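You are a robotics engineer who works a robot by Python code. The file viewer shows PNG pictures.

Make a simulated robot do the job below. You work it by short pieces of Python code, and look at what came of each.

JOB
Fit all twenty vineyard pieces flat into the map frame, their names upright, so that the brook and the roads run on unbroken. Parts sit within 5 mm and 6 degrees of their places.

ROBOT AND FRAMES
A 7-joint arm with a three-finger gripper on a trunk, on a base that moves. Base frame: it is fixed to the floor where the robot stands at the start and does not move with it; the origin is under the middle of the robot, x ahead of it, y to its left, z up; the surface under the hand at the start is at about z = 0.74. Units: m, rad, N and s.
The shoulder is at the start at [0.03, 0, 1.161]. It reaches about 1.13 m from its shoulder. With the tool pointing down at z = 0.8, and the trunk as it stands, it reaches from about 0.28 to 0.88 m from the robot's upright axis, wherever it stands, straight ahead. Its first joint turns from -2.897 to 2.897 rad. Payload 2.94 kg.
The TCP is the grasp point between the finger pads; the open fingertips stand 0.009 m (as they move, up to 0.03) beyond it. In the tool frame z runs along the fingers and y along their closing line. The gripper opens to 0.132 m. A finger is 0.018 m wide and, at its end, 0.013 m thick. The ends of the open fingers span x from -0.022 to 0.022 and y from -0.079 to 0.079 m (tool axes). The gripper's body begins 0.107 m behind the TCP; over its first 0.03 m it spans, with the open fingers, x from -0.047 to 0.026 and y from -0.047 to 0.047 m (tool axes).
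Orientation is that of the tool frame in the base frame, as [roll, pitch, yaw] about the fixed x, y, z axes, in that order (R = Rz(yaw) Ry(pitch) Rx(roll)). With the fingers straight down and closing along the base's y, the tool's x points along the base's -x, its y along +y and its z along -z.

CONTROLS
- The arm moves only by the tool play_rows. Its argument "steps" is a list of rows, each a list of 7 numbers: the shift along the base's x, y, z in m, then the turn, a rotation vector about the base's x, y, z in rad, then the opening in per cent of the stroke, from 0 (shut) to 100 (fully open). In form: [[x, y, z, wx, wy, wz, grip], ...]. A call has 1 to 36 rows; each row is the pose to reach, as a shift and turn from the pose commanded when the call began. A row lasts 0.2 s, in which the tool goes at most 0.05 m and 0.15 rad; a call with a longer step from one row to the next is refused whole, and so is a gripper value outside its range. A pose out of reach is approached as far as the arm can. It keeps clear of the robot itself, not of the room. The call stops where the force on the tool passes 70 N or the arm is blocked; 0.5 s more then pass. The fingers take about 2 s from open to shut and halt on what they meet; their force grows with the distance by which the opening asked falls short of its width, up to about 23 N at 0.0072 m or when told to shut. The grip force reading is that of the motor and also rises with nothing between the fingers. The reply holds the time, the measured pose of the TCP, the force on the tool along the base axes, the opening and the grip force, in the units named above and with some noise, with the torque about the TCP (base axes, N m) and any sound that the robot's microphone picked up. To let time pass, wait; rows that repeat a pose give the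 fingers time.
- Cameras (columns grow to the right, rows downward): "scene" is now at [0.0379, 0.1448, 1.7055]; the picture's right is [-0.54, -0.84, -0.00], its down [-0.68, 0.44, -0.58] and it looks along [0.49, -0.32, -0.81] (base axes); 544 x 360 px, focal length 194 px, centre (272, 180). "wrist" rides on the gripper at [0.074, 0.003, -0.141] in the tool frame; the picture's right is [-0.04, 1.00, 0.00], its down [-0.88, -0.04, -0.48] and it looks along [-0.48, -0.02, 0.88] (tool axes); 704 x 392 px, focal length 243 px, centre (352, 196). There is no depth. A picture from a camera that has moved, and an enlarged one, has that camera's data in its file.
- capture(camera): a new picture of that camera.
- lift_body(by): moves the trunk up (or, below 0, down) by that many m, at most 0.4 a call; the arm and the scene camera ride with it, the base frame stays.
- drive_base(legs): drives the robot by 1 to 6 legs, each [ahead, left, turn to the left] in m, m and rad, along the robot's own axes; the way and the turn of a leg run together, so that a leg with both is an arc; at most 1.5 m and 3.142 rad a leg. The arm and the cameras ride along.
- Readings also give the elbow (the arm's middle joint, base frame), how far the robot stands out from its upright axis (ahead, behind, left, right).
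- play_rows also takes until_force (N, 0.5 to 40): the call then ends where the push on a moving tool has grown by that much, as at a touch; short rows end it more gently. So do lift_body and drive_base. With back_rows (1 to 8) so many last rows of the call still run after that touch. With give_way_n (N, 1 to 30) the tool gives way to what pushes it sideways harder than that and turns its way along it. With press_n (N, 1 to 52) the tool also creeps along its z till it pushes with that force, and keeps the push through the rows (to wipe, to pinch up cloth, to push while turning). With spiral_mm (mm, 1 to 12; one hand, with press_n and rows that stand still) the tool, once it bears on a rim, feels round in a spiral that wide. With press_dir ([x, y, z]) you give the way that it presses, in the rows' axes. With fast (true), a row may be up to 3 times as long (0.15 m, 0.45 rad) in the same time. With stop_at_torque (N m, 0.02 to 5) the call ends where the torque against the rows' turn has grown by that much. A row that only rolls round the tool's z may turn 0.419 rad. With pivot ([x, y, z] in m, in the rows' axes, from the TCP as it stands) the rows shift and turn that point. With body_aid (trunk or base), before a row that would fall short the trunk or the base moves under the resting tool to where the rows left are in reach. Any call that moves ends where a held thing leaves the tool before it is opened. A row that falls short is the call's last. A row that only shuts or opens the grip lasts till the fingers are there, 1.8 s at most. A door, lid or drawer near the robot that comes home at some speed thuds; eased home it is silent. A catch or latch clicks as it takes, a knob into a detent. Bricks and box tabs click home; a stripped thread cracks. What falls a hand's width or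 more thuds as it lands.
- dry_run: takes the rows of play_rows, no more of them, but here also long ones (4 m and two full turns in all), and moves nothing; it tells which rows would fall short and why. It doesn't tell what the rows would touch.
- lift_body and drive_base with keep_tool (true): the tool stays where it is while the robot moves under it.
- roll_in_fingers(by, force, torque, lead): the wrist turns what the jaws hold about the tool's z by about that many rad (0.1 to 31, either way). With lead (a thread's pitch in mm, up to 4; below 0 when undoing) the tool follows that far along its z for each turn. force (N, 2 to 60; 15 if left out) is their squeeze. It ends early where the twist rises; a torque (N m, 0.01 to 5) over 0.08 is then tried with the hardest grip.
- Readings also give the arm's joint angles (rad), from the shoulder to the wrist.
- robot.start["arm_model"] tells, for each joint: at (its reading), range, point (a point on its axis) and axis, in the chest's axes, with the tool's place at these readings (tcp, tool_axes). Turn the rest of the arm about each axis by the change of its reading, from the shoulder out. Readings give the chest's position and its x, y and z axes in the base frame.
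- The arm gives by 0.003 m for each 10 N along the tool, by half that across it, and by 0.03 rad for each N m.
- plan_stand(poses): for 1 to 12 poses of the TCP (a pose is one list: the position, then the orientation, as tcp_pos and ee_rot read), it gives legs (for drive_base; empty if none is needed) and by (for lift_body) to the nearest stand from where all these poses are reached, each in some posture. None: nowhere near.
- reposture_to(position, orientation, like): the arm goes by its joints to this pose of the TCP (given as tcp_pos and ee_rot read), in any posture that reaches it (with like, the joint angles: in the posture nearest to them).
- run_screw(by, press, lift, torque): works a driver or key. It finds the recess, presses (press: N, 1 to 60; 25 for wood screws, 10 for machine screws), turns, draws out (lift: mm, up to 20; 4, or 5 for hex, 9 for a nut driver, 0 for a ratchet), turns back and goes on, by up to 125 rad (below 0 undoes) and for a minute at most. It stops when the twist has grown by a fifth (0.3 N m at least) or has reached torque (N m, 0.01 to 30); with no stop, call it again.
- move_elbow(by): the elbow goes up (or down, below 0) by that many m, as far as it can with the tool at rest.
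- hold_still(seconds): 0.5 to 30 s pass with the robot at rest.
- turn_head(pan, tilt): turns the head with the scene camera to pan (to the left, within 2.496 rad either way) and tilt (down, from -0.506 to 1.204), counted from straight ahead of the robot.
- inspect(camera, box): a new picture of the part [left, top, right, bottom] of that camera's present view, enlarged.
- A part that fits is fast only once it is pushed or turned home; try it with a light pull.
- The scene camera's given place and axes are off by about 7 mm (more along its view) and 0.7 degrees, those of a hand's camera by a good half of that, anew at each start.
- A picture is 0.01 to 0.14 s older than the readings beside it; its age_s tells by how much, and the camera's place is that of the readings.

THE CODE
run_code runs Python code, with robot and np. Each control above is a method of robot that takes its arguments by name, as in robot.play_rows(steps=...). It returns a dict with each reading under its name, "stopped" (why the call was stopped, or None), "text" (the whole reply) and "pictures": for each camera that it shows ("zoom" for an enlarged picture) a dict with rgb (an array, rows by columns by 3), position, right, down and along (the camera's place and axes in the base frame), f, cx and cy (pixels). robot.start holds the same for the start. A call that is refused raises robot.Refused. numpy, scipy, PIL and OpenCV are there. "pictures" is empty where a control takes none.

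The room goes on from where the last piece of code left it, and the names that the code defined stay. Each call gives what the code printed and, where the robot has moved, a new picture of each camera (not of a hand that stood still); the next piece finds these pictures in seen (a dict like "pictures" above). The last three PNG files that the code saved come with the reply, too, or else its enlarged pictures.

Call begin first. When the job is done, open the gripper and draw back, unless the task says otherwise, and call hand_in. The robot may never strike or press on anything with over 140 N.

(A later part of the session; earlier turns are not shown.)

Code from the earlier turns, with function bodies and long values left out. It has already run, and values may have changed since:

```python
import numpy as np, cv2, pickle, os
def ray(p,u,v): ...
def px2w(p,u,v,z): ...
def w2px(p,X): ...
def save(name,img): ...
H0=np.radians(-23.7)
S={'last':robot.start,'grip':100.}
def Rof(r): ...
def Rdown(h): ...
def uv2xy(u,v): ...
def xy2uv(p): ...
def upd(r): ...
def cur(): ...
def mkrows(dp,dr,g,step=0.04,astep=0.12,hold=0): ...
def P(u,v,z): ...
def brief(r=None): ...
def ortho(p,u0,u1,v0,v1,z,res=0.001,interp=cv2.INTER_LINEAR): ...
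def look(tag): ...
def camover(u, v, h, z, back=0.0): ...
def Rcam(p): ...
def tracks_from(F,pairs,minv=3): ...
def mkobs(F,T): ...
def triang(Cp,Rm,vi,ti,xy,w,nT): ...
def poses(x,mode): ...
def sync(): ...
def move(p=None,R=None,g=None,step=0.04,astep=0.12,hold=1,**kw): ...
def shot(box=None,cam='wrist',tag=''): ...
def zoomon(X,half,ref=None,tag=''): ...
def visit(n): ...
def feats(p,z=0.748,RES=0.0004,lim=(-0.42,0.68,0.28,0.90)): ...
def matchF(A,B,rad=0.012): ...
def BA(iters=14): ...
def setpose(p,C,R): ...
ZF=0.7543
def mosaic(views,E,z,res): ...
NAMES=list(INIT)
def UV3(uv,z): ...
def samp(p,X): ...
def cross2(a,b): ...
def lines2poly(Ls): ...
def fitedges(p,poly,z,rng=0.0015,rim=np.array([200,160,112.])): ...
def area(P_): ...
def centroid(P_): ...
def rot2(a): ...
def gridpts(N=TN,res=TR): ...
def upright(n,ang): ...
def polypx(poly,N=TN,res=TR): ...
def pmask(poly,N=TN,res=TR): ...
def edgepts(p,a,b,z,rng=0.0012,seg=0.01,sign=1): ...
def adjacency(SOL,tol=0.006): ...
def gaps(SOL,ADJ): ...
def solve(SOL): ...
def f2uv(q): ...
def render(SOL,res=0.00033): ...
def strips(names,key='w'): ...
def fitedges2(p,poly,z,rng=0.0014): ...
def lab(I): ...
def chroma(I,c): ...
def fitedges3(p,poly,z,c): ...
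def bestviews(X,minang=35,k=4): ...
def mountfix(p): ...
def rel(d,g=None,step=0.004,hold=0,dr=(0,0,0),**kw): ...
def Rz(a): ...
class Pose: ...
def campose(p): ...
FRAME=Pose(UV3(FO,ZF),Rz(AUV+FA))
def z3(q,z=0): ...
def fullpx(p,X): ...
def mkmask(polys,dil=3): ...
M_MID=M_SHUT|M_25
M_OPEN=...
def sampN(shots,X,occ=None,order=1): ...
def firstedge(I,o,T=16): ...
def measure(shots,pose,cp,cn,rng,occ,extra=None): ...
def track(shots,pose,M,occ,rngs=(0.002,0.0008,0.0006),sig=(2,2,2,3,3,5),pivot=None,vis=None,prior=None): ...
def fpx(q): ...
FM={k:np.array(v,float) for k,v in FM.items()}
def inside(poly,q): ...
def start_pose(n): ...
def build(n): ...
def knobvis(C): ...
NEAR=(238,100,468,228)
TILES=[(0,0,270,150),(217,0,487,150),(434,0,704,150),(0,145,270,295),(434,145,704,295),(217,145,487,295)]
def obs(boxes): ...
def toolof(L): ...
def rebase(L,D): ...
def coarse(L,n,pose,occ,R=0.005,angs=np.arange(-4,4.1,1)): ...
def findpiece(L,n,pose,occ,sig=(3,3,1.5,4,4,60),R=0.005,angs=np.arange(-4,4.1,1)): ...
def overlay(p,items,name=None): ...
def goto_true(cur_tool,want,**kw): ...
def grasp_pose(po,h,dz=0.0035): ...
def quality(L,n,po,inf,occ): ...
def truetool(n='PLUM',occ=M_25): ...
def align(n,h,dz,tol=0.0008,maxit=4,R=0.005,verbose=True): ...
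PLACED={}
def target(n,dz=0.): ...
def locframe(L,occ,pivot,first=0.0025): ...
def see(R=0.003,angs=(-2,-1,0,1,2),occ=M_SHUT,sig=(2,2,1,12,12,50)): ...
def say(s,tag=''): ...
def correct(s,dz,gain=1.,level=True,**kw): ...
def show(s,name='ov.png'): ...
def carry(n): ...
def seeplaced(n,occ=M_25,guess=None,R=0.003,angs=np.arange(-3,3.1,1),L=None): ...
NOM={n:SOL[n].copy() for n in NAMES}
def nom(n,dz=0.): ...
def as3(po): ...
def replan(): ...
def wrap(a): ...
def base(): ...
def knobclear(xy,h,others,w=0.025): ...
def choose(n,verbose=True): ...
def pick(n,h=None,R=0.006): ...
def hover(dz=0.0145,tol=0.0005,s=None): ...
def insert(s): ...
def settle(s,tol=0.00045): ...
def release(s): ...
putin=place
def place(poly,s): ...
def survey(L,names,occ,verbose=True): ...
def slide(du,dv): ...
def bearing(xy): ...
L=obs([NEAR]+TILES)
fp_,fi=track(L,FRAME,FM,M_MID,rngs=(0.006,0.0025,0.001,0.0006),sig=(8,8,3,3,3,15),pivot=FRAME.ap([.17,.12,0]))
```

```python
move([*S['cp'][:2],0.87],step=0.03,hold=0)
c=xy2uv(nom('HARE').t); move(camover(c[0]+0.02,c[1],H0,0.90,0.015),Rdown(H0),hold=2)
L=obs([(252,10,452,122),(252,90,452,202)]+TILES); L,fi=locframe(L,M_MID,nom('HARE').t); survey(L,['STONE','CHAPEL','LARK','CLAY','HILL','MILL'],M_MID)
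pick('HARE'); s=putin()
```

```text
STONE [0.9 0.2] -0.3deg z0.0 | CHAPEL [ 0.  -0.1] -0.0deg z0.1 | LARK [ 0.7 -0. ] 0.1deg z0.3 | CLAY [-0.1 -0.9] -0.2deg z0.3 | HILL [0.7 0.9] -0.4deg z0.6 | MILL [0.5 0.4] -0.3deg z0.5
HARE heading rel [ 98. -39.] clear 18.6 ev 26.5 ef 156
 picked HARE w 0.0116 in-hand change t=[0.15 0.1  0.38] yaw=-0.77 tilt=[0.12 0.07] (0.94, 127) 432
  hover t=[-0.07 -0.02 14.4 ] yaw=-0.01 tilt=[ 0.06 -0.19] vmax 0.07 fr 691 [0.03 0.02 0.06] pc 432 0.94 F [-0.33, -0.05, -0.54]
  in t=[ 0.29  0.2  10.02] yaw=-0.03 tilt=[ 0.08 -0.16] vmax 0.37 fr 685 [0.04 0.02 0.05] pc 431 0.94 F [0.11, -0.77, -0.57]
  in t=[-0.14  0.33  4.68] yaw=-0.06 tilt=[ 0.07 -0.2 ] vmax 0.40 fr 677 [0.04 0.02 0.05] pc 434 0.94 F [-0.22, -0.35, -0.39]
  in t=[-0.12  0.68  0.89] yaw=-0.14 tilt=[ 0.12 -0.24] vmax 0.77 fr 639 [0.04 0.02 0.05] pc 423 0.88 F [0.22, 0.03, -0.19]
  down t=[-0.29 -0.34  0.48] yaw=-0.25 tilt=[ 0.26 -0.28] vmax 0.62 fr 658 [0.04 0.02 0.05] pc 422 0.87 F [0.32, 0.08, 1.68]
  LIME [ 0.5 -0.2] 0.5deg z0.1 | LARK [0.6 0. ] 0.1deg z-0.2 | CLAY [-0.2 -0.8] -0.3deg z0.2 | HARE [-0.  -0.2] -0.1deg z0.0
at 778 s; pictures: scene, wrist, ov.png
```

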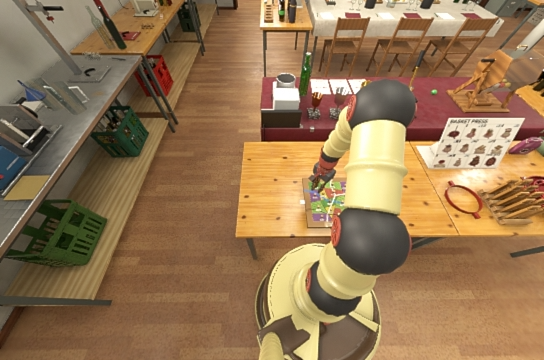

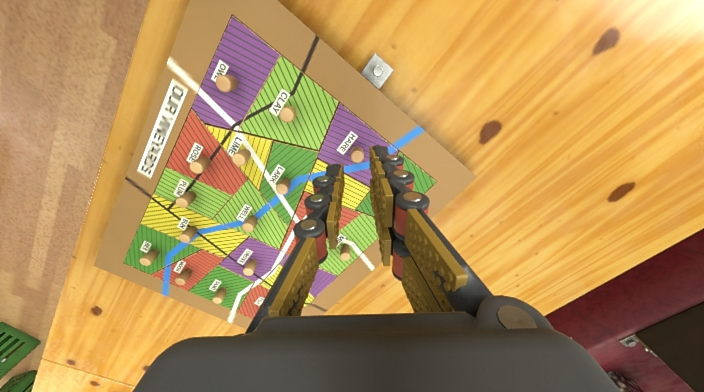

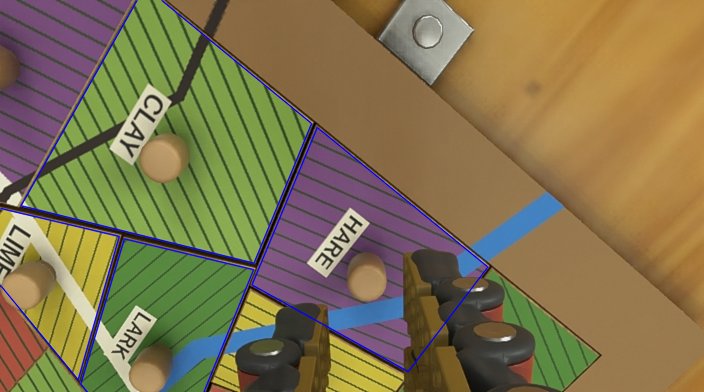

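```python
move([*S['cp'][:2],0.92],step=0.03,hold=0); move(g=100,hold=2)
RES_={n:[] for n in NAMES}; fin=[]
for (x,y) in [(0.08,0.06),(0.26,0.06),(0.26,0.18),(0.08,0.18)]:
    c=xy2uv(FRAME.ap([x,y,0])); move(camover(c[0],c[1],H0,0.91,0.01),Rdown(H0),hold=2)
    L=obs([(222,0,372,84),(332,0,482,84),(222,70,372,154),(332,70,482,154)]+TILES); L,fi=locframe(L,M_OPEN,FRAME.ap([x,y,0])); fin+=L
    for n in NAMES:
        if np.linalg.norm(NOM[n][:2]-[x,y])<0.115:
            s_=seeplaced(n,M_OPEN,guess=PLACED[n],R=0.003,angs=[-1,0,1],L=L)
            if s_['qq'][0]>0.6 and s_['inf']['inl']>400: RES_[n].append((s_['inf']['inl'],nom(n).inv()*s_['po']))
for n in NAMES:
    k,e=max(RES_[n],key=lambda a:a[0]); print(n.ljust(7),len(RES_[n]),k,e)
move(camover(0.135,0.45,H0,1.02,0.03),Rdown(H0),hold=2)
L=obs([(192,0,512,178),(262,150,452,256)]); L,fi=locframe(L,M_OPEN,FRAME.ap([.17,.12,0]))
save('final.png',mosaic(L,(-0.09,0.35,0.30,0.64),ZF,0.0004))
```

```text
HARE    2 1038 t=[ 0.18 -0.08  0.97] yaw=-0.09 tilt=[-0.44  0.1 ]
SUN     1 1041 t=[ 0.24 -0.69  0.08] yaw=0.22 tilt=[-0.1  -0.13]
PLUM    2 1043 t=[-0.01 -0.08  1.32] yaw=-0.02 tilt=[0.4  0.17]
BEE     1 1108 t=[-0.13 -0.81  0.29] yaw=-0.00 tilt=[ 0.03 -0.42]
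MOON    1 1133 t=[ 0.62 -0.23 -0.04] yaw=-0.20 tilt=[ 0.04 -0.38]
ROSE    1 1110 t=[0.67 0.06 0.98] yaw=0.01 tilt=[ 0.18 -0.11]
LIME    1 1040 t=[ 0.6  -0.32  0.02] yaw=0.53 tilt=[0.06 0.01]
WELL    2 1094 t=[ 0.19 -0.38  0.61] yaw=0.28 tilt=[-0.11 -0.54]
STONE   2 988 t=[0.94 0.24 0.32] yaw=-0.33 tilt=[ 0.09 -0.04]
CROSS   2 1132 t=[0.95 0.   0.11] yaw=-0.03 tilt=[ 0.19 -0.29]
HILL    1 1129 t=[0.72 0.95 0.68] yaw=-0.40 tilt=[0.31 0.33]
OAK     1 936 t=[1.14 0.65 0.2 ] yaw=-0.36 tilt=[0.09 0.08]
MILL    1 1004 t=[0.58 0.48 0.88] yaw=-0.18 tilt=[ 0.18 -0.91]
SAND    2 1095 t=[ 0.84 -0.28  0.44] yaw=0.16 tilt=[0.27 0.25]
BROOK   1 1110 t=[1.42 0.79 0.21] yaw=0.07 tilt=[0.61 0.11]
LARK    2 1208 t=[ 0.69 -0.1   0.31] yaw=0.10 tilt=[0.06 0.11]
FOX     1 1127 t=[0.5  0.29 0.39] yaw=-0.26 tilt=[-0.43 -0.14]
OWL     1 899 t=[ 0.06 -0.47  0.8 ] yaw=-0.34 tilt=[-0.31  0.27]
CLAY    1 1075 t=[-0.14 -0.89  0.24] yaw=-0.25 tilt=[-0.2  0.2]
CHAPEL  1 1091 t=[0.09 0.29 0.75] yaw=-0.15 tilt=[-0.27 -0.  ]
at 790 s; pictures: scene, wrist, final.png
```

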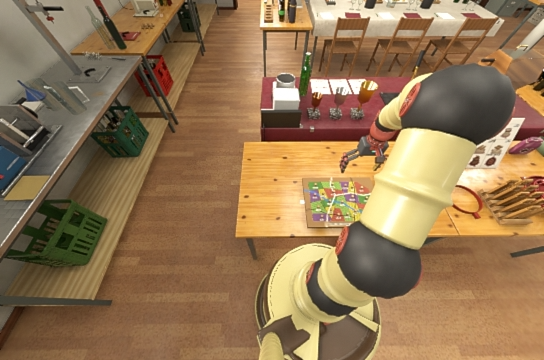

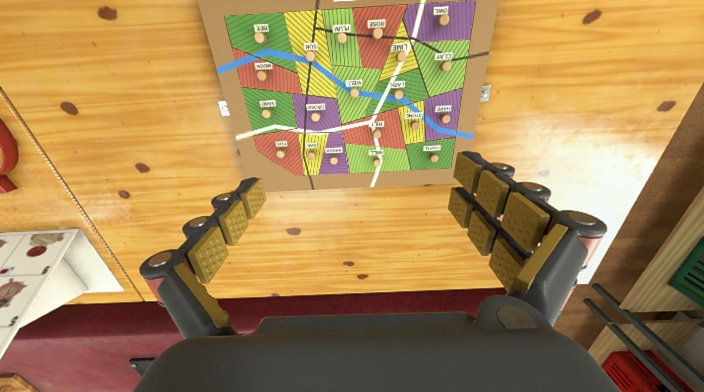

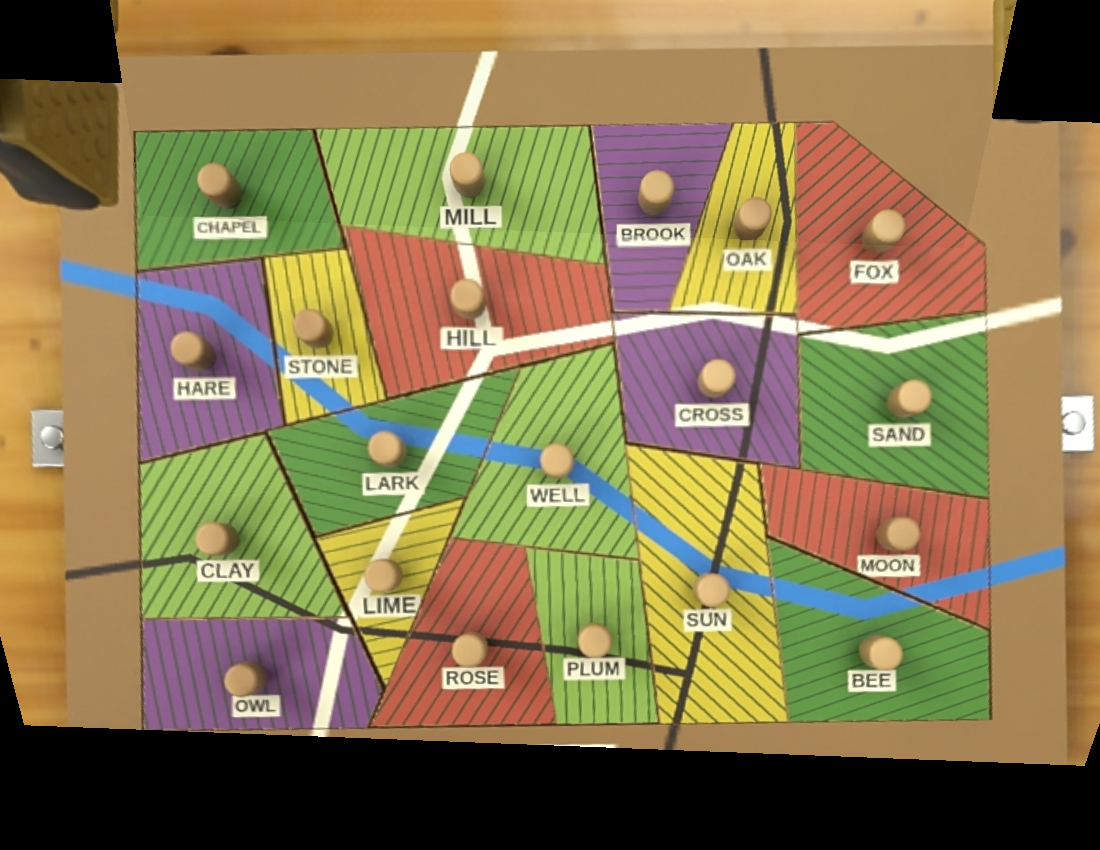

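```python
VW=[fin[i*10:(i+1)*10] for i in range(4)]+[L]
for n in NAMES:
    A=np.zeros((3,3)); b=np.zeros(3); k=0
    for Lv in VW:
        po,inf=findpiece(Lv,n,PLACED[n],M_OPEN,sig=(2,2,0.05,0.5,0.5,20),R=0)
        if inf['inl']<300: continue
        c=Lv[0]['position']; d=(po.t-c)/np.linalg.norm(po.t-c); M=np.eye(3)-np.outer(d,d); A+=M; b+=M@c; k+=1
    print(n,k,(nom(n).inv().ap(np.linalg.solve(A,b))*1e3).round(2) if k>1 else None)
move(P(-0.27,0.42,1.03),Rdown(H0),g=100,hold=2); brief()
upd(robot.turn_head(pan=-0.75,tilt=0.95))
p=shot([150,60,450,258],cam='scene'); save('sc.png',cv2.resize(p['rgb'],None,fx=1.6,fy=1.6,interpolation=cv2.INTER_CUBIC))
```

```text
HARE 5 [-0.02 -0.13 -0.04]
SUN 3 [ 0.22 -0.58 -0.31]
PLUM 3 [ 0.5  -0.15 -0.31]
BEE 3 [ 0.02 -0.71 -0.03]
MOON 3 [ 0.6 -0.1 -0.2]
ROSE 3 [ 0.87 -0.02 -0.33]
LIME 3 [ 0.59 -0.32 -0.28]
WELL 5 [ 0.47 -0.19 -0.21]
STONE 5 [ 0.9   0.3  -0.04]
CROSS 5 [ 0.84  0.19 -0.13]
HILL 5 [ 0.76  0.91 -0.15]
OAK 4 [ 1.17  0.67 -0.1 ]
MILL 5 [ 0.64  0.54 -0.05]
SAND 5 [ 0.78  0.01 -0.04]
BROOK 5 [ 1.47  0.79 -0.06]
LARK 5 [ 0.72 -0.01 -0.11]
FOX 5 [ 0.55  0.33 -0.21]
OWL 3 [-0.02 -0.59 -0.19]
CLAY 3 [-0.18 -0.86 -0.14]
CHAPEL 4 [0.11 0.42 0.23]
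t 793.9 p [0.4926, 0.076, 1.0294] uv [-0.2676  0.4205] rot [3.139, -0.003, 2.729] F [-0.5, -0.3, -0.6] w 0.1319 0.1 q [0.014, -0.11, 0.592, 1.904, 0.005, 0.754, 0.396]
at 795 s; pictures: scene, wrist, sc.png
```

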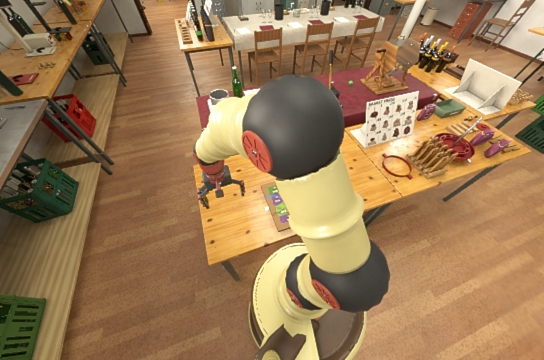

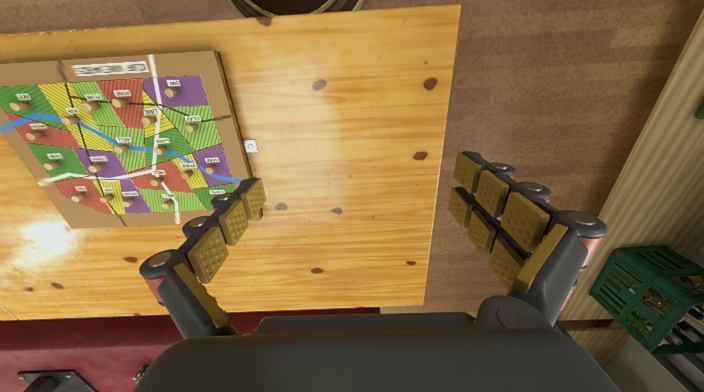

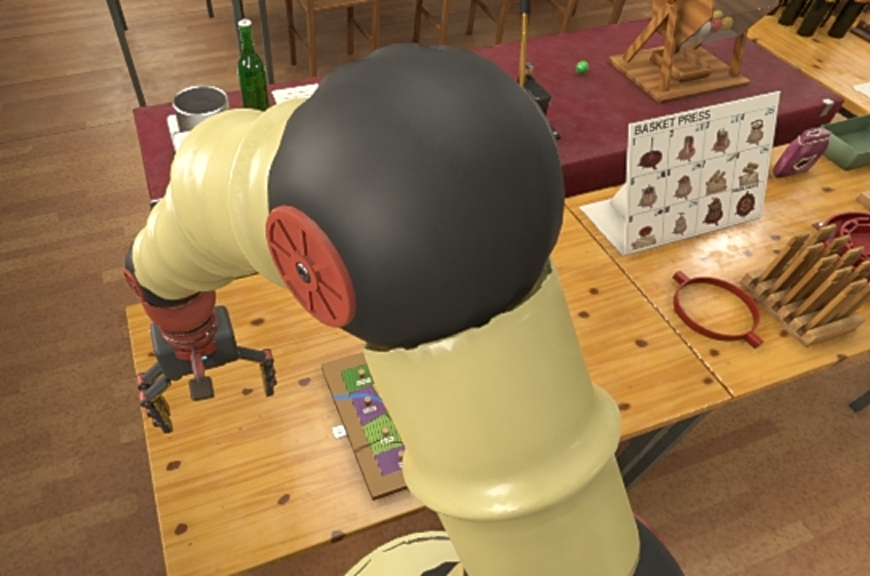

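Request:
hand_in()

```text
Handed in.
```

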